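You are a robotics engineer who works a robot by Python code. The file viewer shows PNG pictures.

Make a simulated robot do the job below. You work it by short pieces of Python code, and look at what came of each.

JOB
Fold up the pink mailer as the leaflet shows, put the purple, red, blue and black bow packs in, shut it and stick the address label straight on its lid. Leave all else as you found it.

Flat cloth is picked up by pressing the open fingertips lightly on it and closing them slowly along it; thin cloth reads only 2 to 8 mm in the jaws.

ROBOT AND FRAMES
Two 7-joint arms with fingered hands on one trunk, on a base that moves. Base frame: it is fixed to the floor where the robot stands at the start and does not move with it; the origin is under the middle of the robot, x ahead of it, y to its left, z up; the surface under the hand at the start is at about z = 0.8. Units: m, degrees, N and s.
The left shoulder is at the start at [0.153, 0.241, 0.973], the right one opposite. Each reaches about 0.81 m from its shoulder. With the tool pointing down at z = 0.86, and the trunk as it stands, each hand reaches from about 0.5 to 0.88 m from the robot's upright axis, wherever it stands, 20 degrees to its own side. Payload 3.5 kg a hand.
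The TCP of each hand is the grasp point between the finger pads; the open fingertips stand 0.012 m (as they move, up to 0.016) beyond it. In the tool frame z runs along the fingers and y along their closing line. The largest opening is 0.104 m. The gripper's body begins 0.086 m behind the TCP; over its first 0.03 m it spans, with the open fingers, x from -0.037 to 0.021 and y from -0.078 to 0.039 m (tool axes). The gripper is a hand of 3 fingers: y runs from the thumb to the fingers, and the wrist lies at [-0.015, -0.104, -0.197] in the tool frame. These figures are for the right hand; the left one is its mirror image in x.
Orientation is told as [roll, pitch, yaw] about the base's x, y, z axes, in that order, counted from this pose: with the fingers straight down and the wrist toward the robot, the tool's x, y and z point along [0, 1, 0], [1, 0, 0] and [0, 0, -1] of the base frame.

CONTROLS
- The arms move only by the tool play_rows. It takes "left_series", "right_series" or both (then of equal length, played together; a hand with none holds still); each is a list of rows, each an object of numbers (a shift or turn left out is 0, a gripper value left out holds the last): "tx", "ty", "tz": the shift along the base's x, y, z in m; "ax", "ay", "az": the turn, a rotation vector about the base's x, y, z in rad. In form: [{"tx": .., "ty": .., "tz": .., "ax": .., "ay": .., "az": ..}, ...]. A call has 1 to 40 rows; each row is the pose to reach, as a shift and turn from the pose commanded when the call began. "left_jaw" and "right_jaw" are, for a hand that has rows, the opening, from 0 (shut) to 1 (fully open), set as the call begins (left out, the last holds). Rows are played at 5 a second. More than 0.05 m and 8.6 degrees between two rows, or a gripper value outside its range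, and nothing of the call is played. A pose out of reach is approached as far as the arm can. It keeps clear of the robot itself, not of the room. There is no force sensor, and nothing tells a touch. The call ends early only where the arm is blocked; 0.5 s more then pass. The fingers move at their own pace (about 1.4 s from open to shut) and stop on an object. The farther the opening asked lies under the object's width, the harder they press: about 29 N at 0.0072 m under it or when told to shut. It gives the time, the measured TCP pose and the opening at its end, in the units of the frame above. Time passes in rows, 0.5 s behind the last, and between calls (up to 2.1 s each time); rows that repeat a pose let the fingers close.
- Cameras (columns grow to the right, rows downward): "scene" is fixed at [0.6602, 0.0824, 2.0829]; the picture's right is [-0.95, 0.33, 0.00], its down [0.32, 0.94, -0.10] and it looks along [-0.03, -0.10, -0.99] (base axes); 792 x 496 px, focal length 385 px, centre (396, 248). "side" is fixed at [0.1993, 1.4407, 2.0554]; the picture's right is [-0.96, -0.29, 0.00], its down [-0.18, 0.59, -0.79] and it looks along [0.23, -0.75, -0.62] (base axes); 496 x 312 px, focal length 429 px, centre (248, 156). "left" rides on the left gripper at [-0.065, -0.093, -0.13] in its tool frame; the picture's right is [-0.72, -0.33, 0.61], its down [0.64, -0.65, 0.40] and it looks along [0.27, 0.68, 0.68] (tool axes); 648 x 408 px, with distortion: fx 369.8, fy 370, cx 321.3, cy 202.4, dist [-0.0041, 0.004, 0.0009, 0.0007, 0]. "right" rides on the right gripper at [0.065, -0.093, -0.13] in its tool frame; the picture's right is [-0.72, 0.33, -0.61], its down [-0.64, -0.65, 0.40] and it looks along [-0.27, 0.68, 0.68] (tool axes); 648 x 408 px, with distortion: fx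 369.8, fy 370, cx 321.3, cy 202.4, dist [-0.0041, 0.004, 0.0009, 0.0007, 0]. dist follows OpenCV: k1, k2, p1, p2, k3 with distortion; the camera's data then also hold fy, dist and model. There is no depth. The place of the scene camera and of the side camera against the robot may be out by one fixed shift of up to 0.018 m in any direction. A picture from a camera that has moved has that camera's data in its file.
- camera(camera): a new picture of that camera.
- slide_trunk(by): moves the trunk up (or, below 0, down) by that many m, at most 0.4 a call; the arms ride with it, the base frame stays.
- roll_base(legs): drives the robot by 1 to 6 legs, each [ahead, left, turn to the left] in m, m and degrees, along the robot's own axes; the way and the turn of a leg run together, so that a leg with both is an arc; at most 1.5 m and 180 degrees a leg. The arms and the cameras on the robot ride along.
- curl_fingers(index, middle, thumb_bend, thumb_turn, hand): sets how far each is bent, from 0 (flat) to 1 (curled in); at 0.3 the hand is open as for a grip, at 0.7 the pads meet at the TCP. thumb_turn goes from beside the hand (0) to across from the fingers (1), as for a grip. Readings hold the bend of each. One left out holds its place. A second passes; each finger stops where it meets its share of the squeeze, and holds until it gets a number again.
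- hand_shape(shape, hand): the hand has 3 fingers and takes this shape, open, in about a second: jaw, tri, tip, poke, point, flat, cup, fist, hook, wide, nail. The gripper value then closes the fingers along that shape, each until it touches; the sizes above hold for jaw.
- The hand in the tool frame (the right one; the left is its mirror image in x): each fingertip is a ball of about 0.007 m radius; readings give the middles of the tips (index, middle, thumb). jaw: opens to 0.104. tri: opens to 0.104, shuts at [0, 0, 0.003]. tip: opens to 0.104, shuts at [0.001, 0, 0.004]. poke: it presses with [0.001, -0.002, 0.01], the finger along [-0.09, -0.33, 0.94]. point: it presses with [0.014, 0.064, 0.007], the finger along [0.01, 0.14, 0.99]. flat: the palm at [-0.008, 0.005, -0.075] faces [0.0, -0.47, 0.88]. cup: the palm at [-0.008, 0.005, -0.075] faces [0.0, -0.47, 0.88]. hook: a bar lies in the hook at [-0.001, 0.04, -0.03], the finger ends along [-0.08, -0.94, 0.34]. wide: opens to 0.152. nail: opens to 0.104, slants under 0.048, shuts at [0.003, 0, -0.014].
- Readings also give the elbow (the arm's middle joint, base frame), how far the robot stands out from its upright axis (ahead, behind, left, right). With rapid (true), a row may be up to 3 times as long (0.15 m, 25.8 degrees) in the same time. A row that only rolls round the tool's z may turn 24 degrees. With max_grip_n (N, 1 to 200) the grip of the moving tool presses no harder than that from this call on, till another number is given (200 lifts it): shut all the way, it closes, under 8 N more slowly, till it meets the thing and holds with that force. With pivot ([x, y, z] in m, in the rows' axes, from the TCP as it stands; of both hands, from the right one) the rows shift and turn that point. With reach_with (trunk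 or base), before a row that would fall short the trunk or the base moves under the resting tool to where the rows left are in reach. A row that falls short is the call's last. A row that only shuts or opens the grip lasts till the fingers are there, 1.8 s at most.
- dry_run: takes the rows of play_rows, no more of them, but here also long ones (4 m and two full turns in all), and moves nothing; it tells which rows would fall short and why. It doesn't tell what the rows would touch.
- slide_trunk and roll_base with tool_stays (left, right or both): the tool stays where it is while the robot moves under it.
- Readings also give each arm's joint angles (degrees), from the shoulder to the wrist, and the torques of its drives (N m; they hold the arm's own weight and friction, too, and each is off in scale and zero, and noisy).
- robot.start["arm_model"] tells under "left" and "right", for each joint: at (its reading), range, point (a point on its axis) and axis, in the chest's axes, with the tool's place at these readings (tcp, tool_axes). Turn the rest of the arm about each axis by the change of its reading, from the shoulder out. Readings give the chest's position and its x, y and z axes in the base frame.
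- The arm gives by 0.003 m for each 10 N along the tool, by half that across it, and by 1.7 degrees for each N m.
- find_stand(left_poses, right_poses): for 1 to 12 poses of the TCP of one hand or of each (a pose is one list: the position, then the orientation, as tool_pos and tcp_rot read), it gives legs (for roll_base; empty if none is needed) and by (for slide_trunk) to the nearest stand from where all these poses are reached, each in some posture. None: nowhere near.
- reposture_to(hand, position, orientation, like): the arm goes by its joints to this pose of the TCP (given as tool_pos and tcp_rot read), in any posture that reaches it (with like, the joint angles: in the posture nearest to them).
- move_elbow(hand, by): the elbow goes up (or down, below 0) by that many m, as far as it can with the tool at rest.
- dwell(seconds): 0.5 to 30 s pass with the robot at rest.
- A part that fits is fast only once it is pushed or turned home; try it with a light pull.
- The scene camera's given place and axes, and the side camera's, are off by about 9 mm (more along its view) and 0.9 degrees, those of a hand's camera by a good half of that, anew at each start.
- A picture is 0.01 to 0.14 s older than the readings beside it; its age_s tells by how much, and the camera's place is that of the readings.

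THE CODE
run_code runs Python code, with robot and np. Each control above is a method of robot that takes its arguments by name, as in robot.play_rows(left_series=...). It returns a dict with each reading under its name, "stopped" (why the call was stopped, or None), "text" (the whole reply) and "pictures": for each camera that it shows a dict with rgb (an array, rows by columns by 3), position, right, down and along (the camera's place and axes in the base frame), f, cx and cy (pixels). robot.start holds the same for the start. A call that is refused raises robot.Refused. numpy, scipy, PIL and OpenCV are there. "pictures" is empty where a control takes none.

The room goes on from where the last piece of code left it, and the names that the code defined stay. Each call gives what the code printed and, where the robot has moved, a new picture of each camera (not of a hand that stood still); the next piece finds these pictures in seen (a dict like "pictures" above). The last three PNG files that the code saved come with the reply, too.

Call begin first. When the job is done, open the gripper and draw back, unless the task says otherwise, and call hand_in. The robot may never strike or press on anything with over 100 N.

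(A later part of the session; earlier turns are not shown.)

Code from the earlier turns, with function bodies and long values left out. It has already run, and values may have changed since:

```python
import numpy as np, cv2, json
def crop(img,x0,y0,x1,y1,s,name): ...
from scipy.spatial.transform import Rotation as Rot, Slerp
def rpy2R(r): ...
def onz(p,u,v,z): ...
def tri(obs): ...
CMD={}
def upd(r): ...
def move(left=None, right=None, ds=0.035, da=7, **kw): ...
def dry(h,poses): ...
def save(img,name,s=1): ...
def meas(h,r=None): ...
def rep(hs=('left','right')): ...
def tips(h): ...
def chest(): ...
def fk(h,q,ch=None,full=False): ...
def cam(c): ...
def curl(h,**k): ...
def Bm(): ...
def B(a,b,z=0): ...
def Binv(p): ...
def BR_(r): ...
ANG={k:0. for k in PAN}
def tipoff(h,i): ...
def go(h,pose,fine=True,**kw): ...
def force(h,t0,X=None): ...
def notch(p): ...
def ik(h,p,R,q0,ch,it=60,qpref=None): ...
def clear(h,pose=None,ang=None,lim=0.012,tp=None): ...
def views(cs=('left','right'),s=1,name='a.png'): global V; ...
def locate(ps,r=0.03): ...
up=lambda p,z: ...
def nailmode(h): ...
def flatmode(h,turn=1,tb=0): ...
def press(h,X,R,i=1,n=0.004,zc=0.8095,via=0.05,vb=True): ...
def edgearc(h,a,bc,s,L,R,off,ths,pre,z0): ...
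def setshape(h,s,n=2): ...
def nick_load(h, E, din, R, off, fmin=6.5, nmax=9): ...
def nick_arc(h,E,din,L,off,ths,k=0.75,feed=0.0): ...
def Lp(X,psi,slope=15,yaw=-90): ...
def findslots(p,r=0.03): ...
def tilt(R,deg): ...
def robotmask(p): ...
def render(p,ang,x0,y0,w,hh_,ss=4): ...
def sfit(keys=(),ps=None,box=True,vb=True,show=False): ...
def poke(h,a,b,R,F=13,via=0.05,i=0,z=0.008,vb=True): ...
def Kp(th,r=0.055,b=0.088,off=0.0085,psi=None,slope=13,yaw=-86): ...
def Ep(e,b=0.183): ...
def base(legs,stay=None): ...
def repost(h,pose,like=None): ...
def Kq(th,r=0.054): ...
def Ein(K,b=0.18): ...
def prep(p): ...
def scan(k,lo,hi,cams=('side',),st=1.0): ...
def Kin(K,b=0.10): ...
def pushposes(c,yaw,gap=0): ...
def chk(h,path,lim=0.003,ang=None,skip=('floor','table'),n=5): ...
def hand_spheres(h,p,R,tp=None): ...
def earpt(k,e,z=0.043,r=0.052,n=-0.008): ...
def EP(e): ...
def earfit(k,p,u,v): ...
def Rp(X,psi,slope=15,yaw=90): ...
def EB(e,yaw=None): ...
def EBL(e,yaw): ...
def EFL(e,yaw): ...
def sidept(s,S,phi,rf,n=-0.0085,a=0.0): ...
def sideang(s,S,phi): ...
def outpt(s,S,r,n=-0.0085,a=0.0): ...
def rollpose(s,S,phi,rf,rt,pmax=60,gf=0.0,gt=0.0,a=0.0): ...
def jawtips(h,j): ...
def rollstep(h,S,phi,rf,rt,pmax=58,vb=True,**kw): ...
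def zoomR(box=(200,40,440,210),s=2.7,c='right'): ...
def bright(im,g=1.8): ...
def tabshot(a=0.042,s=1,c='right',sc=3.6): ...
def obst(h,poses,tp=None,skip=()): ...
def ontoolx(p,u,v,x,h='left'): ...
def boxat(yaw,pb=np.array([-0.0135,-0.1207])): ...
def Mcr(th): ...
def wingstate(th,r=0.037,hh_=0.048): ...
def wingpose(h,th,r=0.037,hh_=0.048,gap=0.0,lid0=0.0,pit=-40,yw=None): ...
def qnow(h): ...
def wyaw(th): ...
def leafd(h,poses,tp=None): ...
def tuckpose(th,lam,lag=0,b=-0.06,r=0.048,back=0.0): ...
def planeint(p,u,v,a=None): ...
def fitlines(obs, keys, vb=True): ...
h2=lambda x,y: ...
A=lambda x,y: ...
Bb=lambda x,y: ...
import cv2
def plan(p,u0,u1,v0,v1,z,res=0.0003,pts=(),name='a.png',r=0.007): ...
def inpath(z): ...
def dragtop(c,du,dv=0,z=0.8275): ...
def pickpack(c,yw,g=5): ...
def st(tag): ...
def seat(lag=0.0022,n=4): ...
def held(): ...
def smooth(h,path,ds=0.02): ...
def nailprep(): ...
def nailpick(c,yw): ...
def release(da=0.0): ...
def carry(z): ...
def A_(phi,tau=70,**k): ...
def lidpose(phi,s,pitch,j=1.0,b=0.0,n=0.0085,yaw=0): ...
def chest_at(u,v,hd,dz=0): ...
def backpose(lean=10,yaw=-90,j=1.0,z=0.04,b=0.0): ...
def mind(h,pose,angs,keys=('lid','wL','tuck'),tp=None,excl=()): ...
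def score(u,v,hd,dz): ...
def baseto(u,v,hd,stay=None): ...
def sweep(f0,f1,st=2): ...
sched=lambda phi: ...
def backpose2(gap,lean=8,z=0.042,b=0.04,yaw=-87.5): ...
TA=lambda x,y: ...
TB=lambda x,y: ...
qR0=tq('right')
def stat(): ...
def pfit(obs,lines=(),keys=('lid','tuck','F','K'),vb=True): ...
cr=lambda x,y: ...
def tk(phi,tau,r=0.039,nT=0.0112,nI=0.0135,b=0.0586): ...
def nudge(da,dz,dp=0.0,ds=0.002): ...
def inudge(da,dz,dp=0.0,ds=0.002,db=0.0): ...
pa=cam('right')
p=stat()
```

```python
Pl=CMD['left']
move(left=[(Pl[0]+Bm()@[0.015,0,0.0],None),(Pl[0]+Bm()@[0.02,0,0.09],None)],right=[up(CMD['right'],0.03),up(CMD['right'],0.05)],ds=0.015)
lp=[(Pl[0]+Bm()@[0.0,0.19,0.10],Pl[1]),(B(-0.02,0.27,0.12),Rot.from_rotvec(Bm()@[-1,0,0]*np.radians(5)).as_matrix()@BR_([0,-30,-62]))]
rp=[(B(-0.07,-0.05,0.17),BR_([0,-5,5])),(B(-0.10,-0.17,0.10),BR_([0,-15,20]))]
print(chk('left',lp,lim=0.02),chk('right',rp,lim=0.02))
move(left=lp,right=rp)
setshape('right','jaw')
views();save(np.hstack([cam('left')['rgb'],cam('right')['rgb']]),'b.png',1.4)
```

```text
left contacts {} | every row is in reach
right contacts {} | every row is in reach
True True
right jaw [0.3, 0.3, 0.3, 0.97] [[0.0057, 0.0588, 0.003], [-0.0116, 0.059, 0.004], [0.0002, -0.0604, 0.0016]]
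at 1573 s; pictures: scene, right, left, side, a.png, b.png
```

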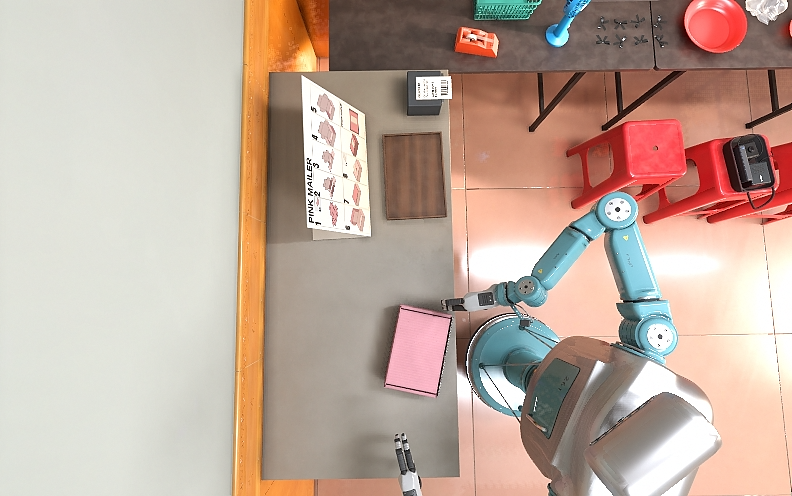

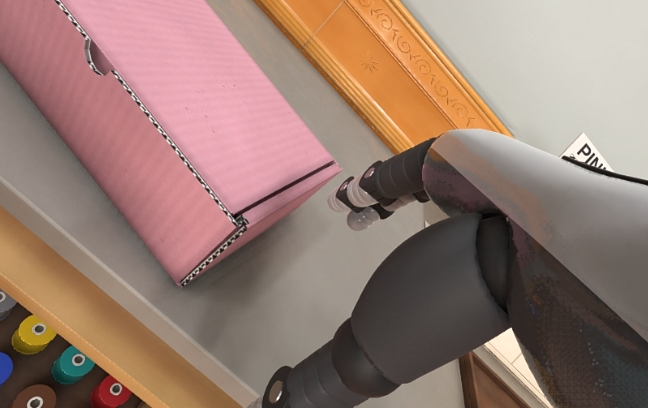

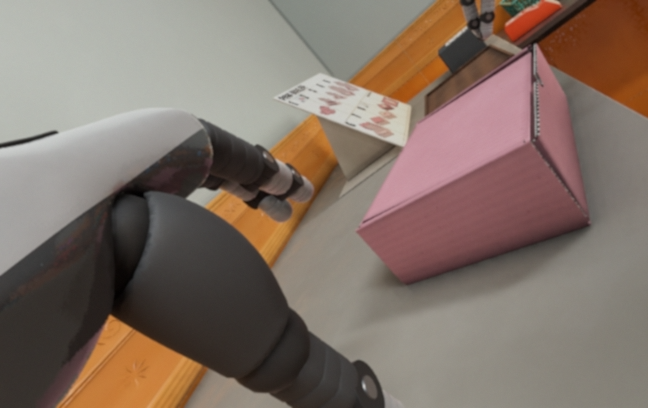

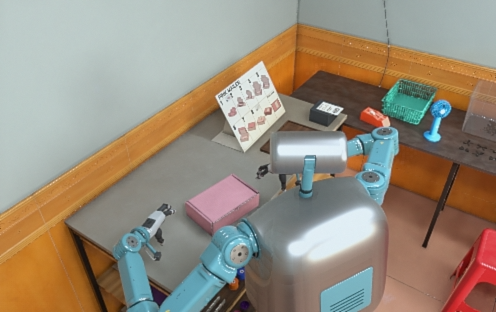

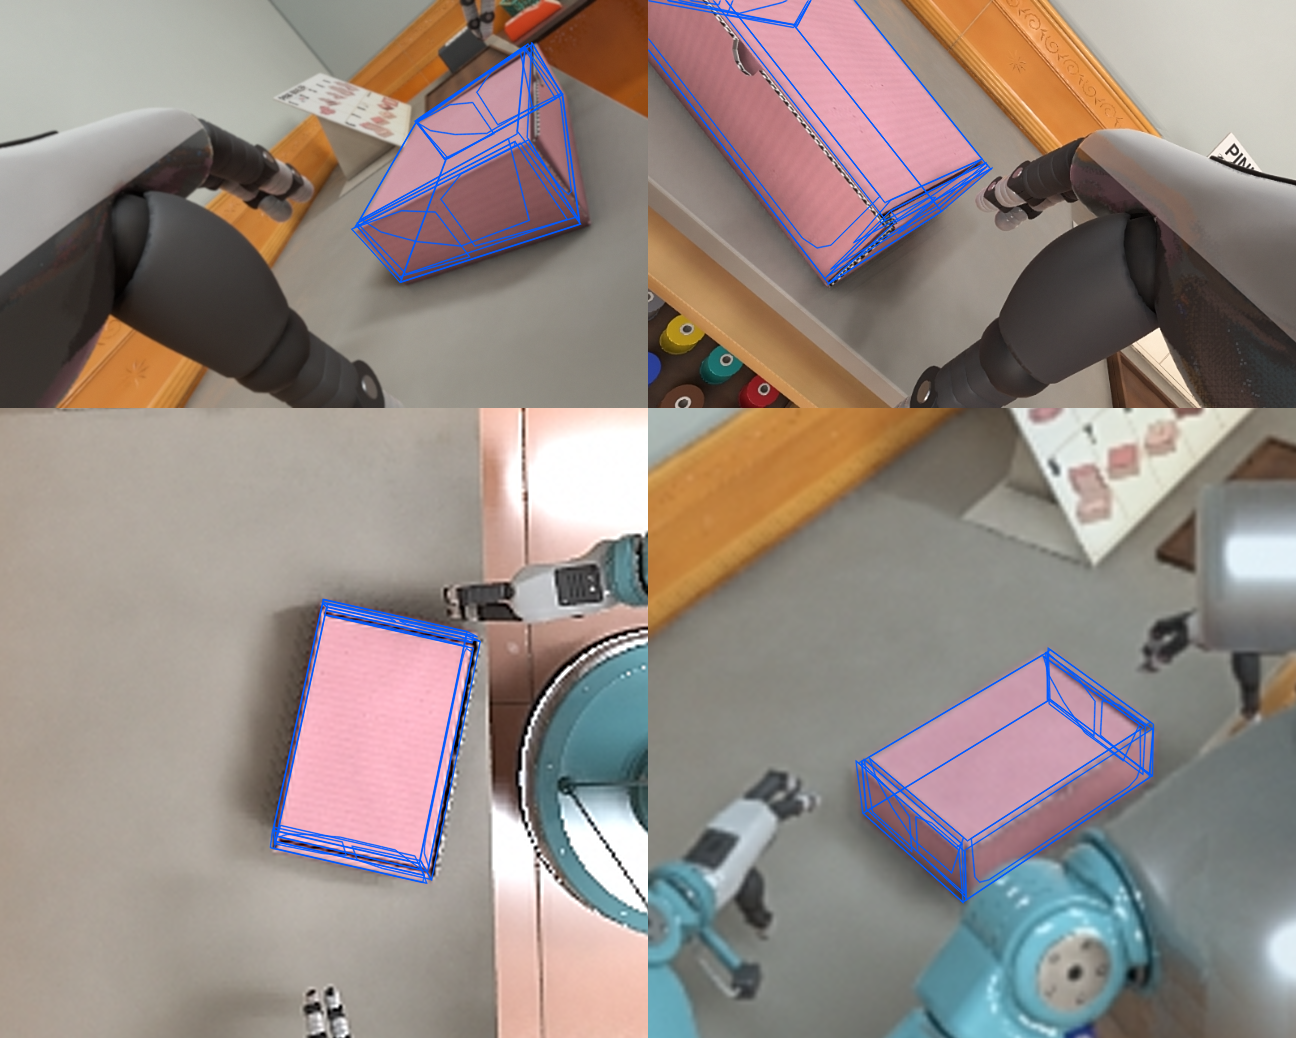

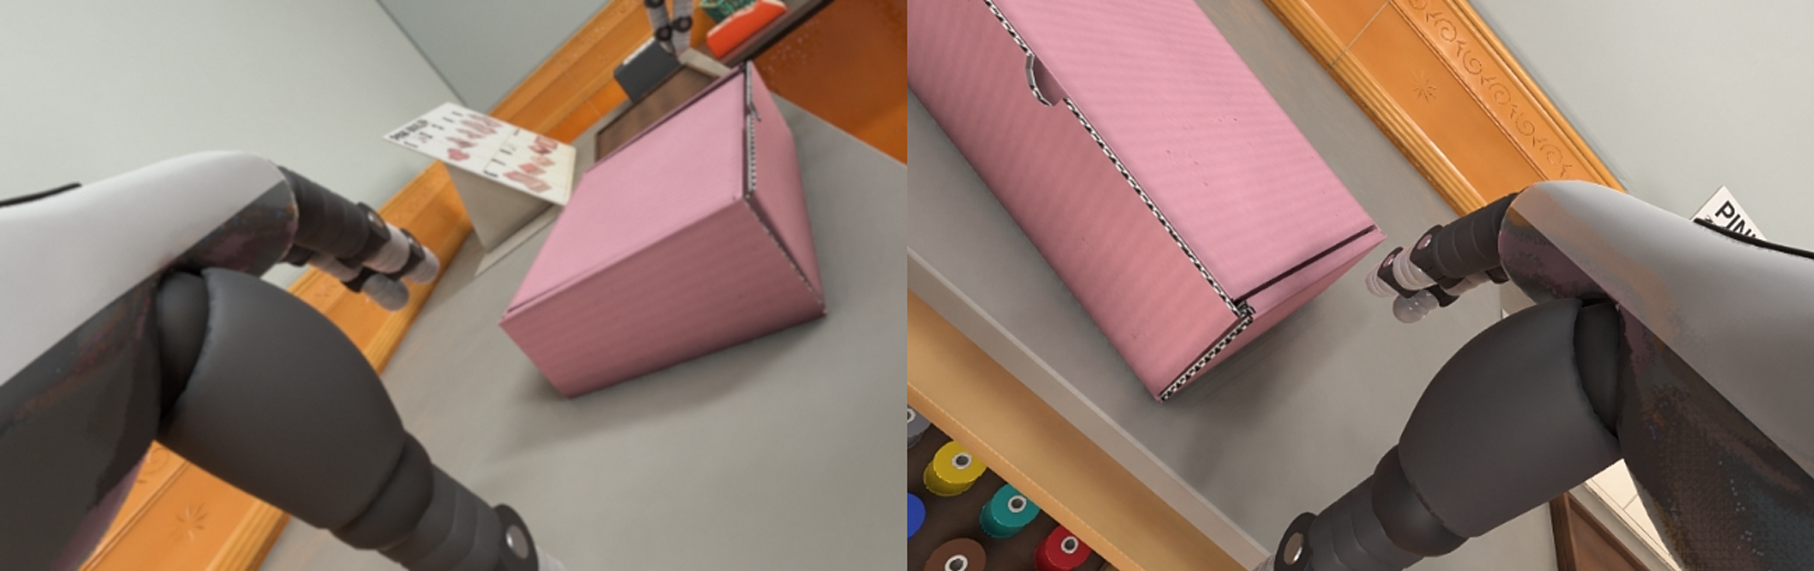

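```python
ANG.update(K=91,lid=90,tuck=88,F=87)
ps=cam('scene');pd=cam('side')
crop(ps['rgb'],380,0,792,260,4,'a.png');crop(pd['rgb'],290,60,496,312,5,'b.png')
for nm,(x,y),z in [('stool foot1',(567,155),0),('stool foot2',(572,207),0),('stool2 foot',(645,221),0),('table leg1',(530,130),0),('table leg2',(603,128),0),('stool top',(625,123),0.45),('stool top',(625,175),0.45),('t2 edge',(500,71),0.75),('t2 edge',(750,68),0.75),('label nl',(452,99),0.885),('label nr',(451,76),0.885),('label fl',(416,100),0.885),('label fr',(416,77),0.885)]:
    print(nm,np.round(onz(ps,x,y,z),3))
```

```text
stool foot1 [-0.338 -0.448  0.   ]
stool foot2 [-0.355 -0.156  0.   ]
stool2 foot [-0.749 -0.082  0.   ]
table leg1 [-0.137 -0.589  0.   ]
table leg2 [-0.544 -0.605  0.   ]
stool top [-0.391 -0.434  0.45 ]
stool top [-0.379 -0.202  0.45 ]
t2 edge [ 0.235 -0.491  0.75 ]
t2 edge [-0.669 -0.511  0.75 ]
label nl [ 0.429 -0.316  0.885]
label nr [ 0.432 -0.393  0.885]
label fl [ 0.544 -0.311  0.885]
label fr [ 0.545 -0.389  0.885]
at 1573 s; pictures: a.png, b.png
```

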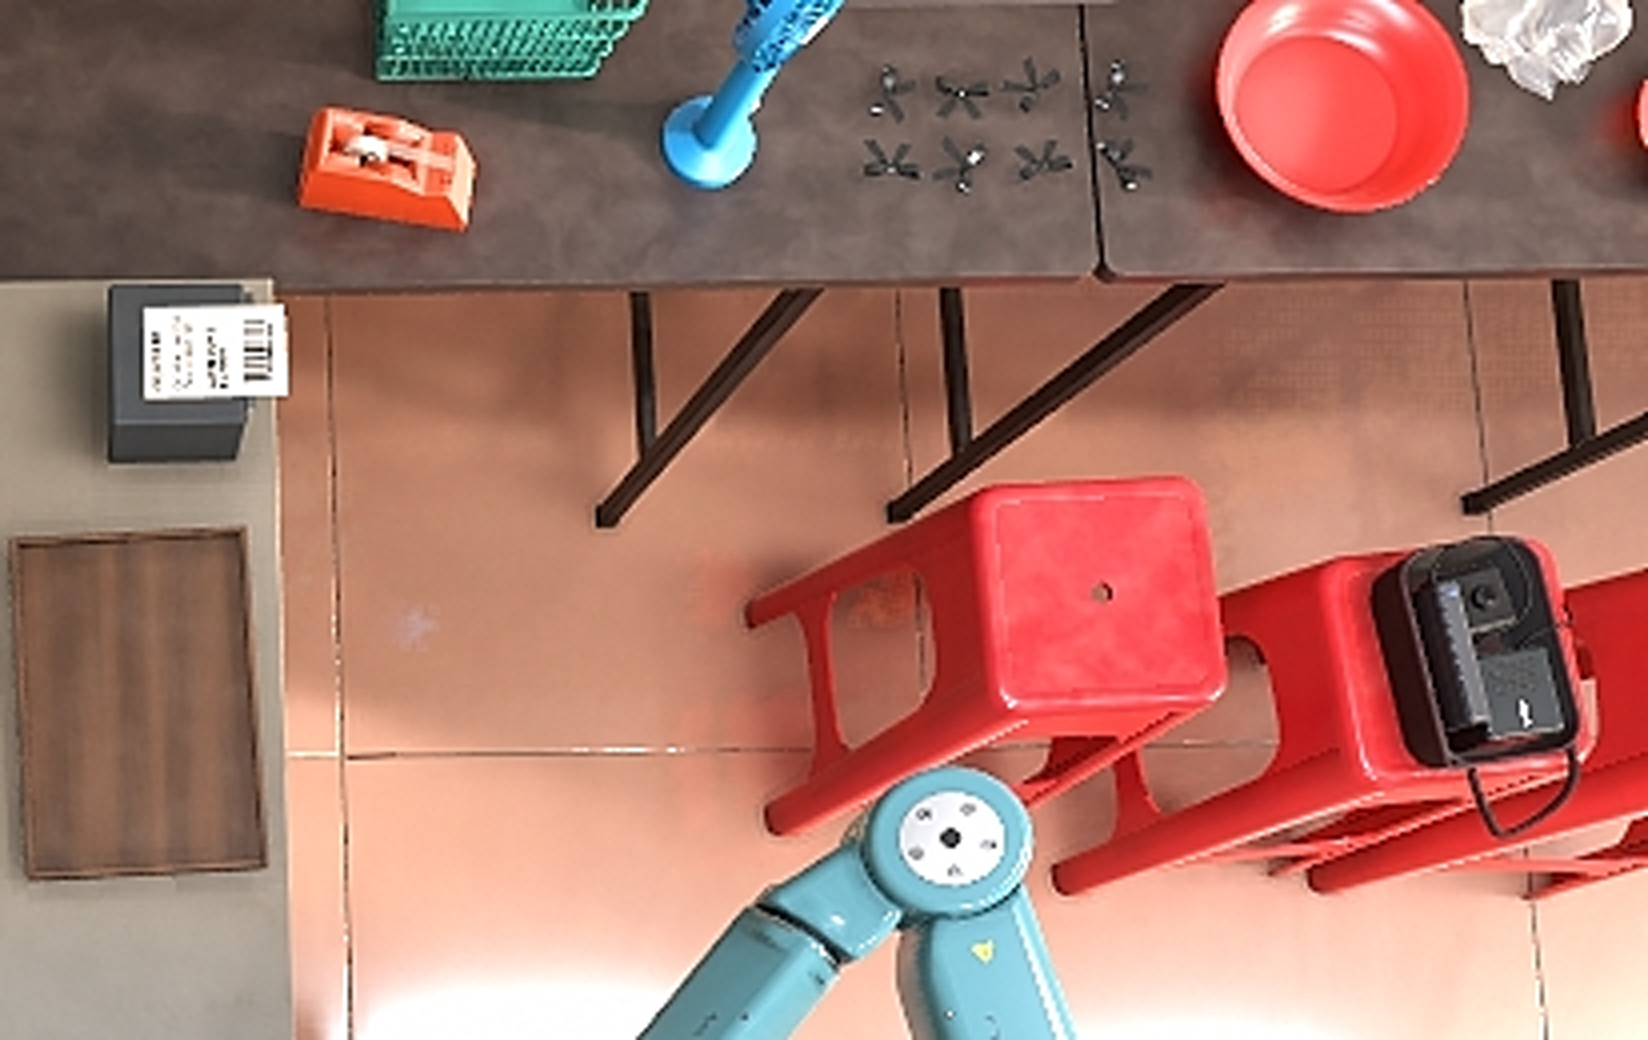

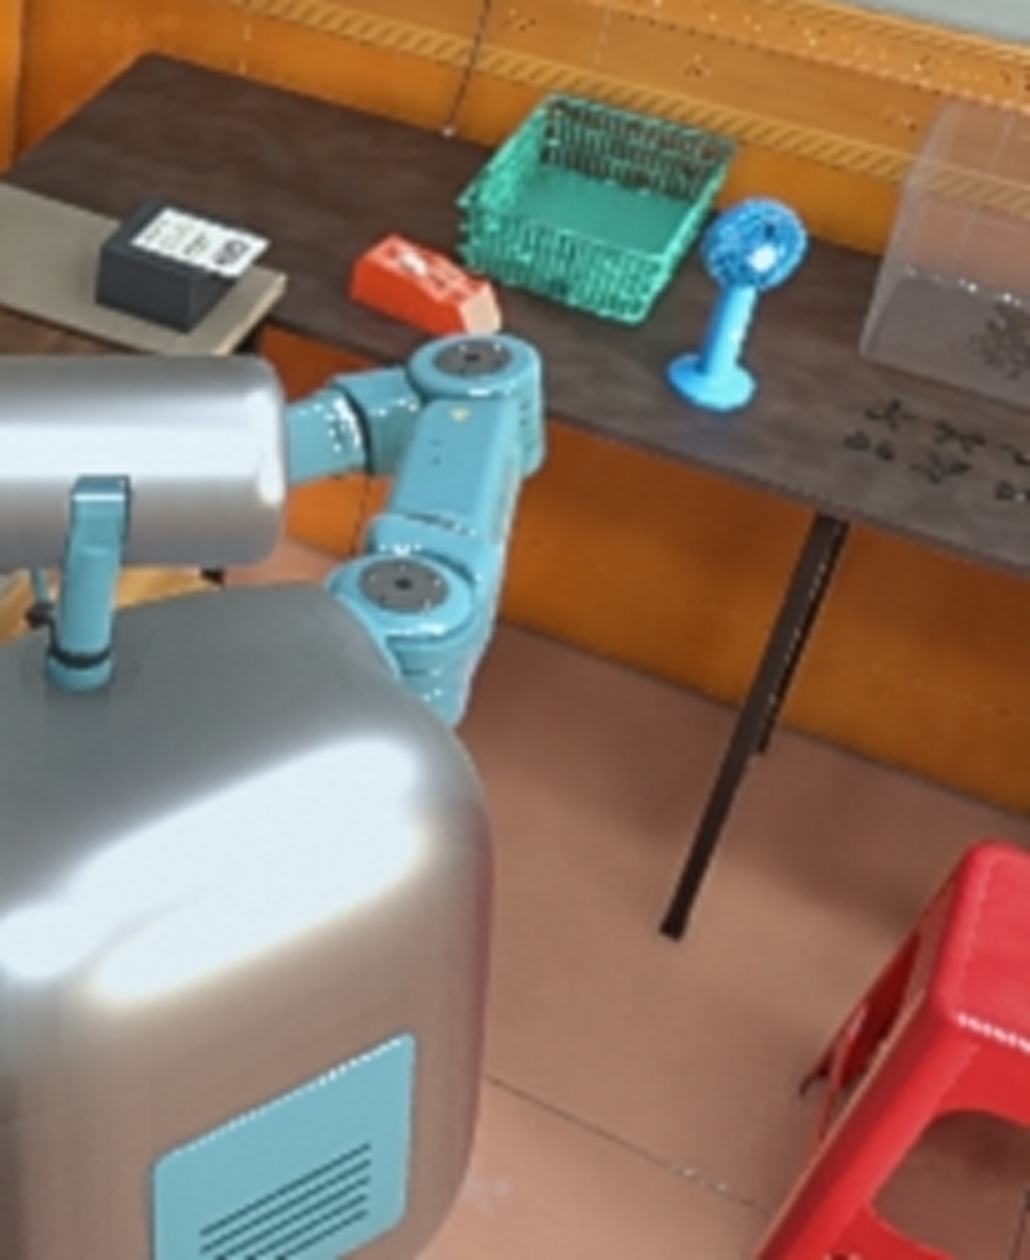

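```python
pl=(np.array([0.56,0.76,1.04]),rpy2R([0,-25,-60]));pr=(np.array([0.44,0.30,1.02]),rpy2R([0,-15,0]))
print(chk('left',[pl],lim=0.02),chk('right',[pr],lim=0.02))
move(left=pl,right=pr)
baseto(-0.08,0.08,-20)
rep();print(chest())
```

```text
left contacts {} | every row is in reach
right contacts {} | every row is in reach
True True
base [-0.0837  0.0682] -20.0 []
left pos [0.428  0.2406 1.0416] rpy [ -0.2 -25.4 -53.8] gap 0.1021 err [0. 0. 0.] aerr [0. 0. 0.] 
   q [-18.8, 65.8, 54.8, 133.3, 97.0, -58.4, -7.4] elb [0.1458 0.5485 1.031 ] bend [0.3, 0.3, 0.3, 0.97]
right pos [ 0.3645 -0.226   1.0218] rpy [  0.2 -14.9   6.6] gap 0.1039 err [0. 0. 0.] aerr [0. 0. 0.] 
   q [114.1, 54.3, -93.2, 127.3, 58.5, -57.9, 58.5] elb [ 0.0228 -0.4652  1.1719] bend [0.3, 0.3, 0.3, 0.97]
(array([-0.0153,  0.0488,  1.1352]), array([[ 0.9222,  0.3418,  0.1803],
       [-0.3354,  0.9397, -0.0659],
       [-0.192 ,  0.0003,  0.9814]]))
at 1579 s; pictures: scene, right, left, side
```

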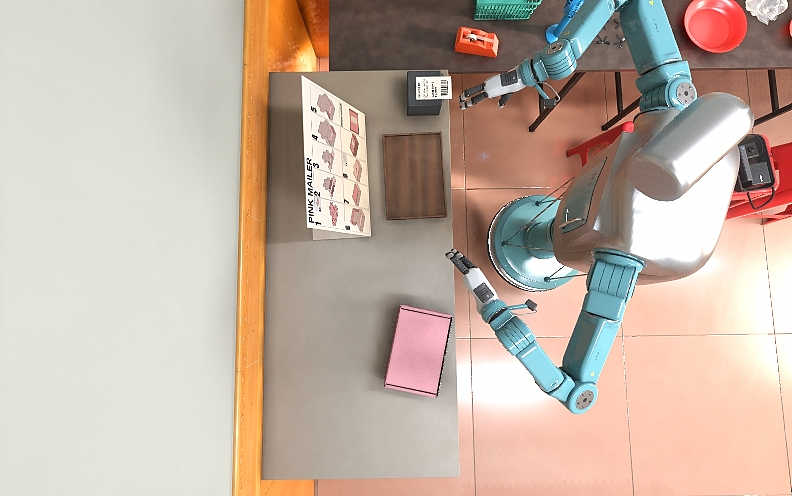

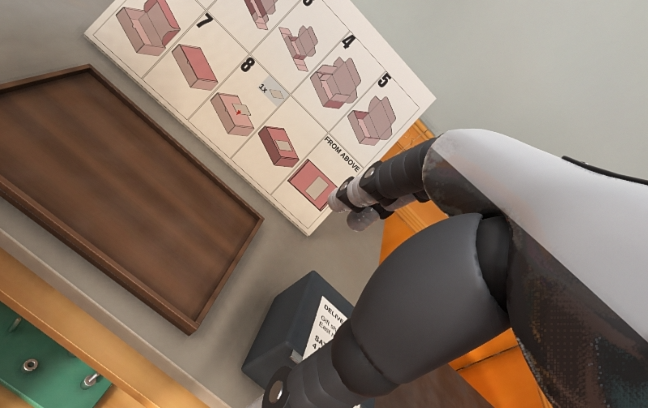

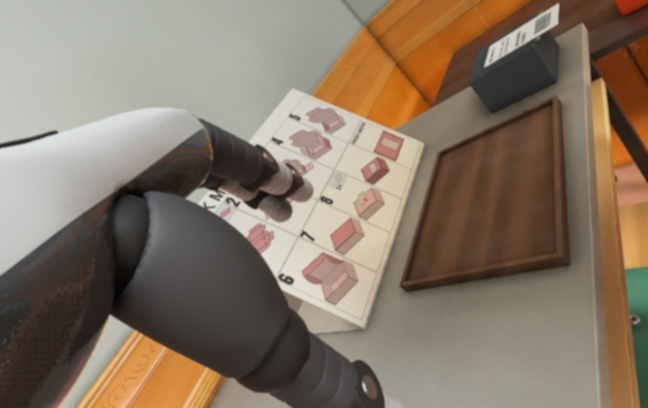

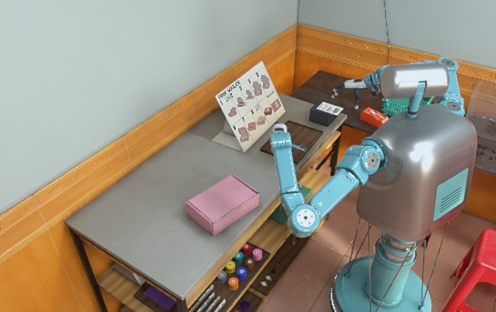

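```python
P1=(np.array([0.585,-0.325,0.965]),rpy2R([0,-12,0]));P2=(np.array([0.44,-0.43,0.99]),rpy2R([0,-12,0]));P3=(np.array([0.40,-0.40,0.95]),rpy2R([0,-30,0]))
print(dry('right',[up(P1,0.03),P1,up(P1,0.03),P2,P3]).split('\n')[0],leafd('right',[P1]),obst('right',[P1,P2,P3],skip=('leaf',)))
go('right',[up(P1,0.03),P1]);L1=cam('right')
go('right',[up(P1,0.03),P2]);L2=cam('right');rep()
go('right',P3);L3=cam('right');rep()
save(L1['rgb'],'a.png',2);save(L2['rgb'],'b.png',2);save(L3['rgb'],'c.png',2)
```

```text
every row is in reach 0.141 {'tray': 0.13, 'block': 0.034}
left pos [0.428  0.2411 1.0416] rpy [ -0.2 -25.3 -53.8] gap 0.1021 err [-0.0001  0.0005  0.    ] aerr [ 0.1  0.1 -0. ] 
   q [-19.0, 65.8, 54.4, 133.3, 96.8, -58.2, -7.6] elb [0.1486 0.5467 1.0329] bend [0.3, 0.3, 0.3, 0.97]
right pos [ 0.4403 -0.4302  0.9911] rpy [  0.2 -12.2   0. ] gap 0.104 err [ 0.0003 -0.0002  0.0011] aerr [ 0.2 -0.2  0. ] 
   q [105.5, 56.4, -91.1, 87.0, 81.2, -44.7, 15.1] elb [ 0.0181 -0.4699  1.1483] bend [0.3, 0.3, 0.3, 0.97]
left pos [0.4281 0.2411 1.0415] rpy [ -0.2 -25.3 -53.8] gap 0.1021 err [ 0.0001  0.0004 -0.0001] aerr [ 0.1  0.1 -0. ] 
   q [-19.0, 65.8, 54.4, 133.3, 96.8, -58.2, -7.6] elb [0.1486 0.5467 1.0329] bend [0.3, 0.3, 0.3, 0.97]
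right pos [ 0.4    -0.4006  0.9497] rpy [ -0.4 -30.1   0.5] gap 0.104 err [ 0.     -0.0006 -0.0003] aerr [-0.3 -0.1  0.3] 
   q [87.4, 70.6, -86.1, 110.3, 35.2, -24.9, 52.4] elb [-0.0589 -0.4835  1.1026] bend [0.3, 0.3, 0.3, 0.97]
at 1586 s; pictures: scene, right, side, a.png, b.png, c.png
```

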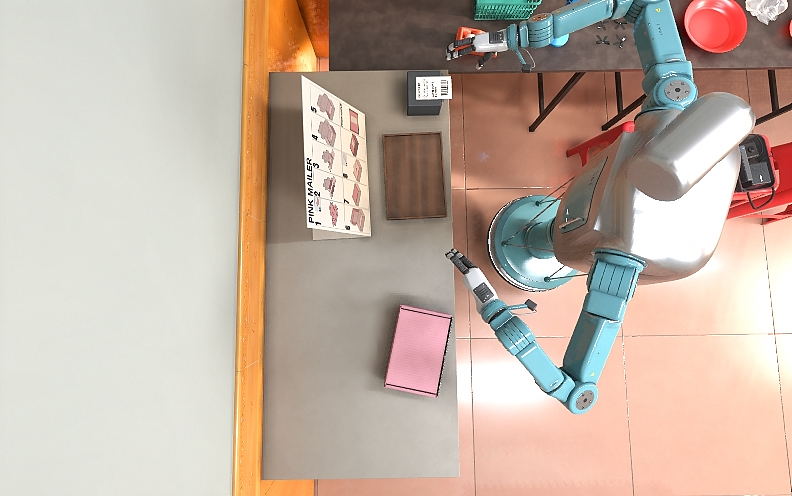

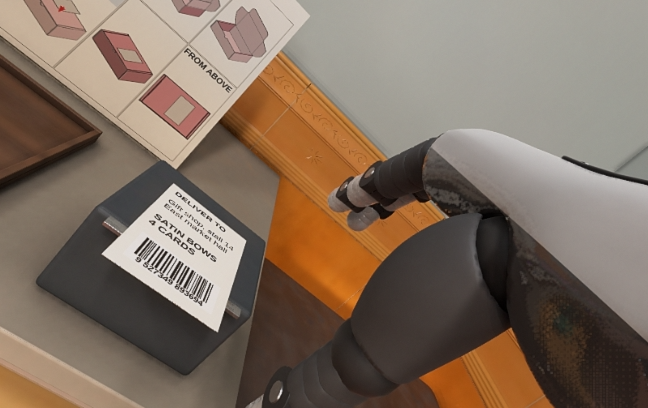

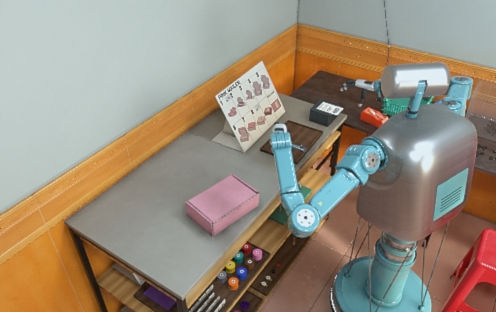

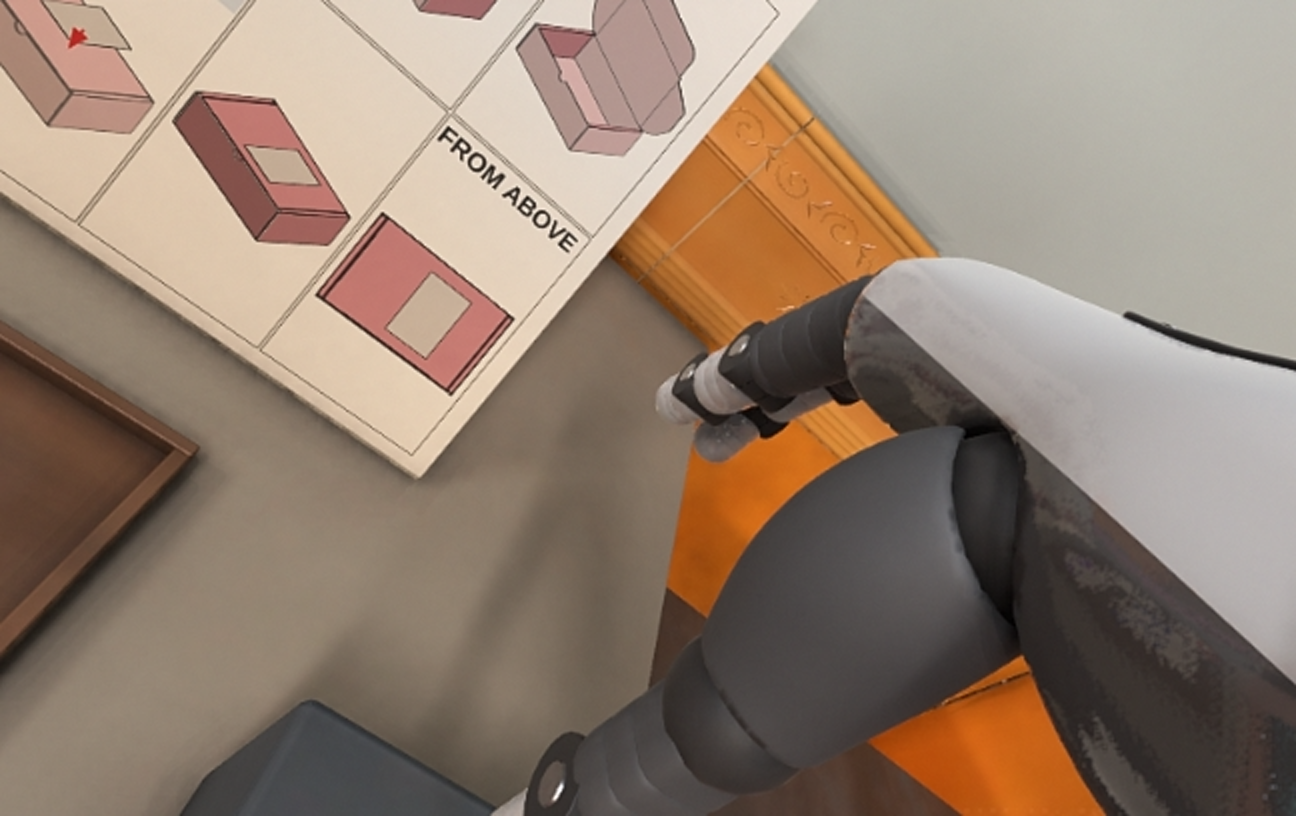

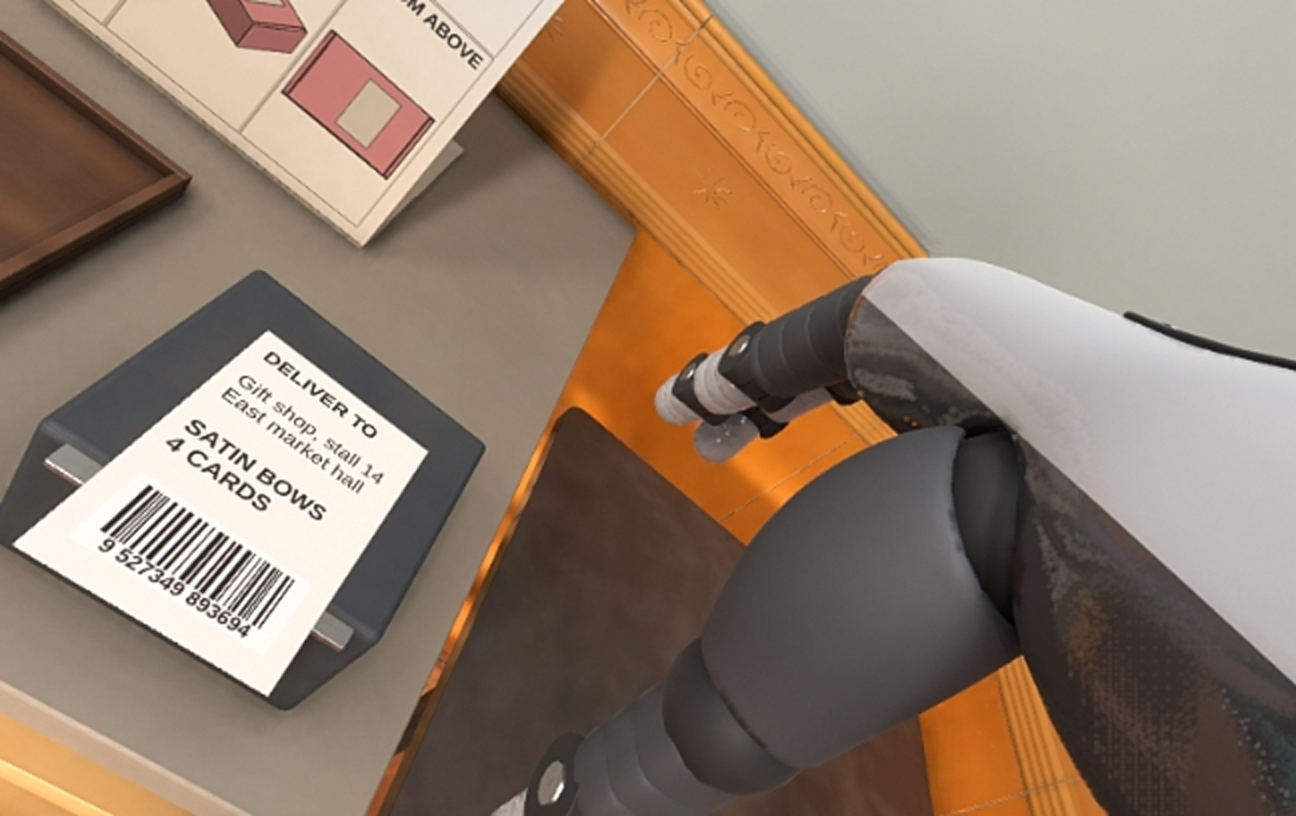

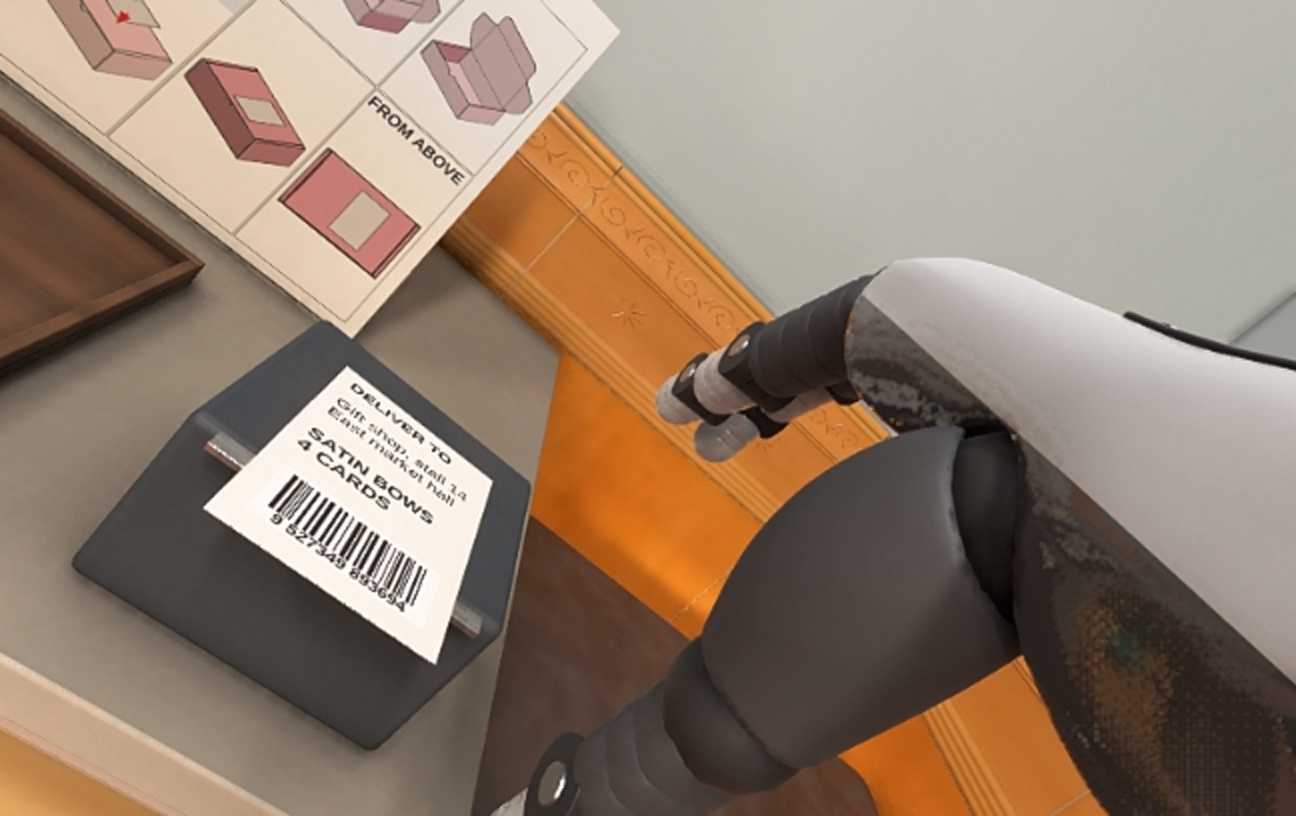

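```python
pairs={'fl':((268,331),(348,366)),'fr':((428,451),(493,482)),'nr':((269,696),(436,664)),'nl':((12,546),(203,508)),'bar l':((44,462),(205,447)),'bar r':((342,651),(474,638)),'blk fl':((259,269),(322,319)),'blk nr bot':((285,711),(372,751))}
LC={}
for k,(a,b) in pairs.items():
    X,e=tri([(L2,*h2(*a)),(L3,*h2(*b))]);LC[k]=X;print(k,X.round(4),np.round(e,4))
print('w',np.linalg.norm(LC['fl']-LC['fr']),np.linalg.norm(LC['nl']-LC['nr']),'l',np.linalg.norm(LC['fl']-LC['nl']),np.linalg.norm(LC['fr']-LC['nr']))
src=np.float32([h2(383,213),h2(514,318),h2(451,395),h2(316,294)]);dst=np.float32([[100,100],[100+252*4,100],[100+252*4,100+162*4],[100,100+162*4]])
H=cv2.getPerspectiveTransform(src,dst);im=cv2.warpPerspective(L1['rgb'],H,(1208,848),flags=cv2.INTER_CUBIC);save(im,'a.png')
print((cv2.perspectiveTransform(np.float32([[h2(431,272),h2(472,305),h2(426,359),h2(386,327)]]),H)[0]-100)/4-[126,81])
```

```text
fl [ 0.5377 -0.3186  0.8761] [0.0008 0.0008]
fr [ 0.5412 -0.3937  0.8748] [0.0006 0.0006]
nr [ 0.4281 -0.3964  0.8748] [0.001 0.001]
nl [ 0.4255 -0.3213  0.875 ] [0.0009 0.0009]
bar l [ 0.4499 -0.3088  0.8721] [0.0007 0.0007]
bar r [ 0.4535 -0.4079  0.8707] [0.0011 0.0011]
blk fl [ 0.5658 -0.2967  0.8716] [0.001 0.001]
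blk nr bot [ 0.4607 -0.4151  0.8032] [0.0009 0.0009]
w 0.07516909822623545 0.07513641369146319 l 0.11221004903348883 0.11310322297906548
[[-17.4791 -55.6428]
 [ 62.3069 -55.0287]
 [ 60.284   58.803 ]
 [-17.1646  56.5545]]
at 1586 s; pictures: a.png
```

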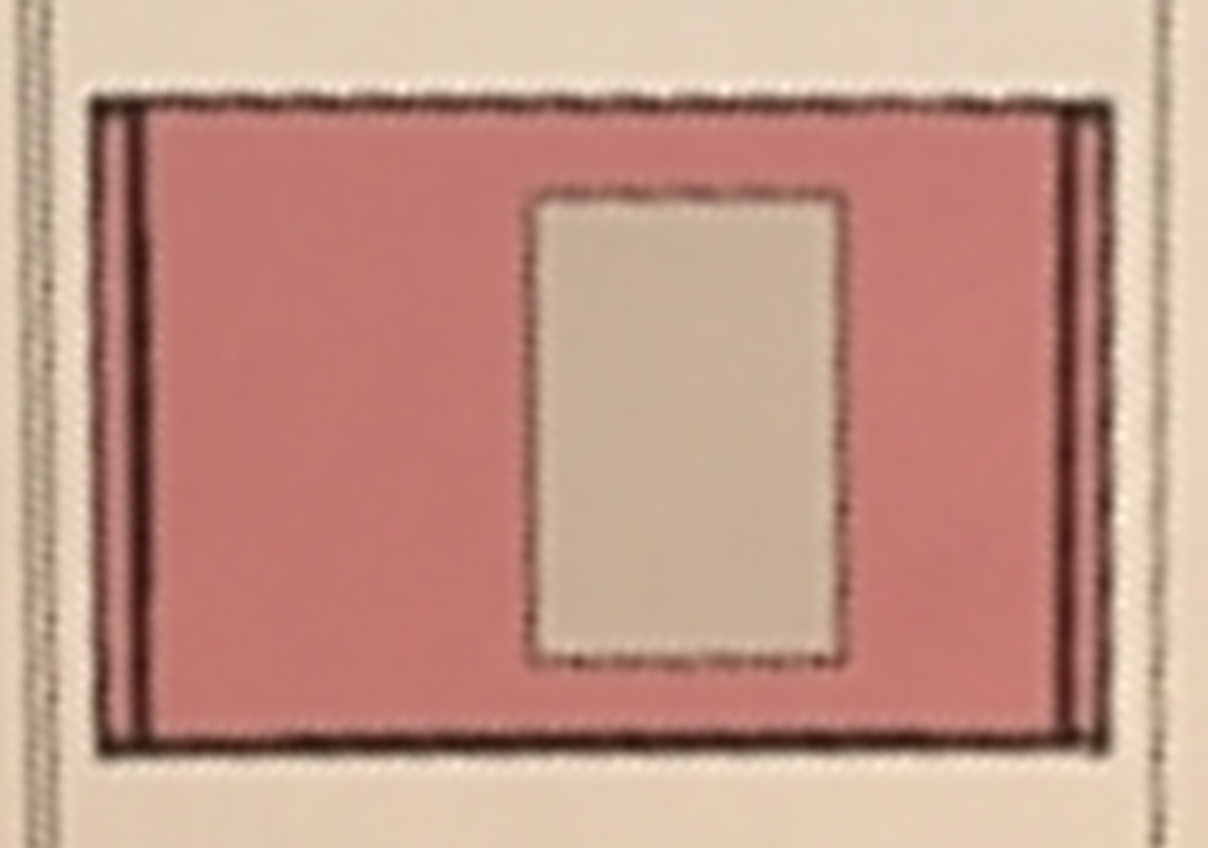

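```python
def Rflat(yaw,tiltdown,flip):
    R=rpy2R([0,-90,0])
    if flip: R=Rot.from_euler('x',180,degrees=True).as_matrix()@R
    return Rot.from_euler('z',yaw,degrees=True).as_matrix()@Rot.from_euler('y',tiltdown,degrees=True).as_matrix()@R
print(Rflat(0,0,0).round(2),Rflat(0,0,1).round(2))
q0=qnow('right');print(q0)
for flip in (0,1):
  for st_ in [(-0.084,0.068,-20,0),(-0.1,0.03,-15,0),(-0.1,0.03,-15,-0.1)]:
    ch=chest_at(*st_)
    for d7 in ((0,) if not flip else (-180,110)):
        q=q0.copy();q[6]+=d7;out=[]
        for P in [(np.array([0.35,-0.361,0.875]),Rflat(1.8,0,flip)),(np.array([0.435,-0.3587,0.875]),Rflat(1.8,0,flip)),(np.array([0.40,-0.33,0.95]),Rflat(1.8,0,flip))]:
            q,e=ik('right',*P,q,ch);pts=fk('right',q,ch,True)[2];out.append((q.round(0).tolist(),round(float(e),1),pts[3].round(2).tolist()))
        print(flip,st_,d7);[print('    ',o) for o in out]
```

```text
[[ 0.  0.  1.]
 [ 1.  0.  0.]
 [ 0.  1. -0.]] [[ 0.  0.  1.]
 [-1. -0.  0.]
 [ 0. -1.  0.]]
[ 87.4  70.6 -86.1 110.3  35.2 -24.9  52.4]
0 (-0.084, 0.068, -20, 0) 0
     ([26.0, 47.0, -53.0, 82.0, 54.0, 67.0, -8.0], 0.0, [-0.08, -0.4, 0.92])
     ([39.0, 35.0, -54.0, 64.0, 50.0, 63.0, -2.0], 0.0, [-0.0, -0.37, 0.91])
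     ([30.0, 45.0, -47.0, 94.0, 59.0, 51.0, -17.0], 0.0, [-0.06, -0.4, 0.92])
0 (-0.1, 0.03, -15, 0) 0
     ([6.0, 30.0, -17.0, 88.0, 25.0, 52.0, 4.0], 0.0, [-0.11, -0.36, 0.87])
     ([23.0, 24.0, -22.0, 71.0, 23.0, 52.0, 6.0], 0.0, [-0.02, -0.35, 0.87])
     ([12.0, 26.0, -15.0, 99.0, 26.0, 35.0, -1.0], 0.0, [-0.08, -0.35, 0.86])
0 (-0.1, 0.03, -15, -0.1) 0
     ([58.0, 66.0, -93.0, 109.0, -95.0, -77.0, 149.0], 0.0, [-0.04, -0.5, 0.93])
     ([60.0, 54.0, -85.0, 94.0, -94.0, -68.0, 153.0], 0.0, [0.01, -0.48, 0.9])
     ([57.0, 62.0, -75.0, 115.0, -86.0, -61.0, 138.0], 0.0, [-0.02, -0.5, 0.92])
1 (-0.084, 0.068, -20, 0) -180
     ([71.0, 72.0, -89.0, 123.0, 17.0, -35.0, -115.0], 0.0, [-0.08, -0.48, 1.07])
     ([80.0, 58.0, -93.0, 107.0, 26.0, -34.0, -120.0], 0.0, [-0.0, -0.47, 1.06])
     ([87.0, 64.0, -90.0, 124.0, 34.0, -46.0, -120.0], 0.0, [-0.02, -0.48, 1.1])
1 (-0.084, 0.068, -20, 0) 110
     ([13.0, 6.0, 13.0, 123.0, 31.0, -79.0, 155.0], 0.0, [-0.05, -0.23, 0.84])
     ([28.0, -3.0, 12.0, 107.0, 21.0, -78.0, 150.0], 0.0, [0.03, -0.21, 0.85])
     ([29.0, -5.0, 10.0, 124.0, 18.0, -94.0, 156.0], 0.0, [0.04, -0.2, 0.86])
1 (-0.1, 0.03, -15, 0) -180
     ([66.0, 73.0, -86.0, 129.0, 11.0, -42.0, -108.0], 0.0, [-0.06, -0.52, 1.07])
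     ([75.0, 60.0, -88.0, 112.0, 21.0, -41.0, -114.0], 0.0, [0.01, -0.5, 1.06])
     ([82.0, 65.0, -85.0, 128.0, 29.0, -53.0, -115.0], 0.0, [-0.0, -0.51, 1.09])
1 (-0.1, 0.03, -15, 0) 110
     ([111.0, 65.0, -144.0, 127.0, 161.0, 41.0, 113.0], 16.8, [-0.01, -0.52, 1.14])
     ([113.0, 50.0, -144.0, 110.0, 161.0, 33.0, 127.0], 20.9, [0.07, -0.49, 1.15])
     ([120.0, 58.0, -144.0, 125.0, 161.0, 39.0, 120.0], 42.3, [0.03, -0.5, 1.17])
1 (-0.1, 0.03, -15, -0.1) -180
     ([84.0, 78.0, -85.0, 137.0, 35.0, -50.0, -119.0], 0.0, [-0.07, -0.52, 1.01])
     ([90.0, 64.0, -87.0, 120.0, 40.0, -49.0, -123.0], 0.0, [0.01, -0.51, 1.0])
     ([100.0, 66.0, -84.0, 131.0, 50.0, -61.0, -122.0], 0.0, [0.0, -0.51, 1.03])
1 (-0.1, 0.03, -15, -0.1) 110
     ([137.0, 83.0, -144.0, 120.0, 103.0, -15.0, 169.0], 67.8, [-0.1, -0.52, 1.05])
     ([132.0, 58.0, -144.0, 105.0, 121.0, -5.0, 169.0], 58.3, [0.02, -0.5, 1.1])
     ([147.0, 65.0, -144.0, 113.0, 121.0, -18.0, 169.0], 74.2, [-0.03, -0.51, 1.12])
at 1586 s; pictures: none, as the robot has not moved
```

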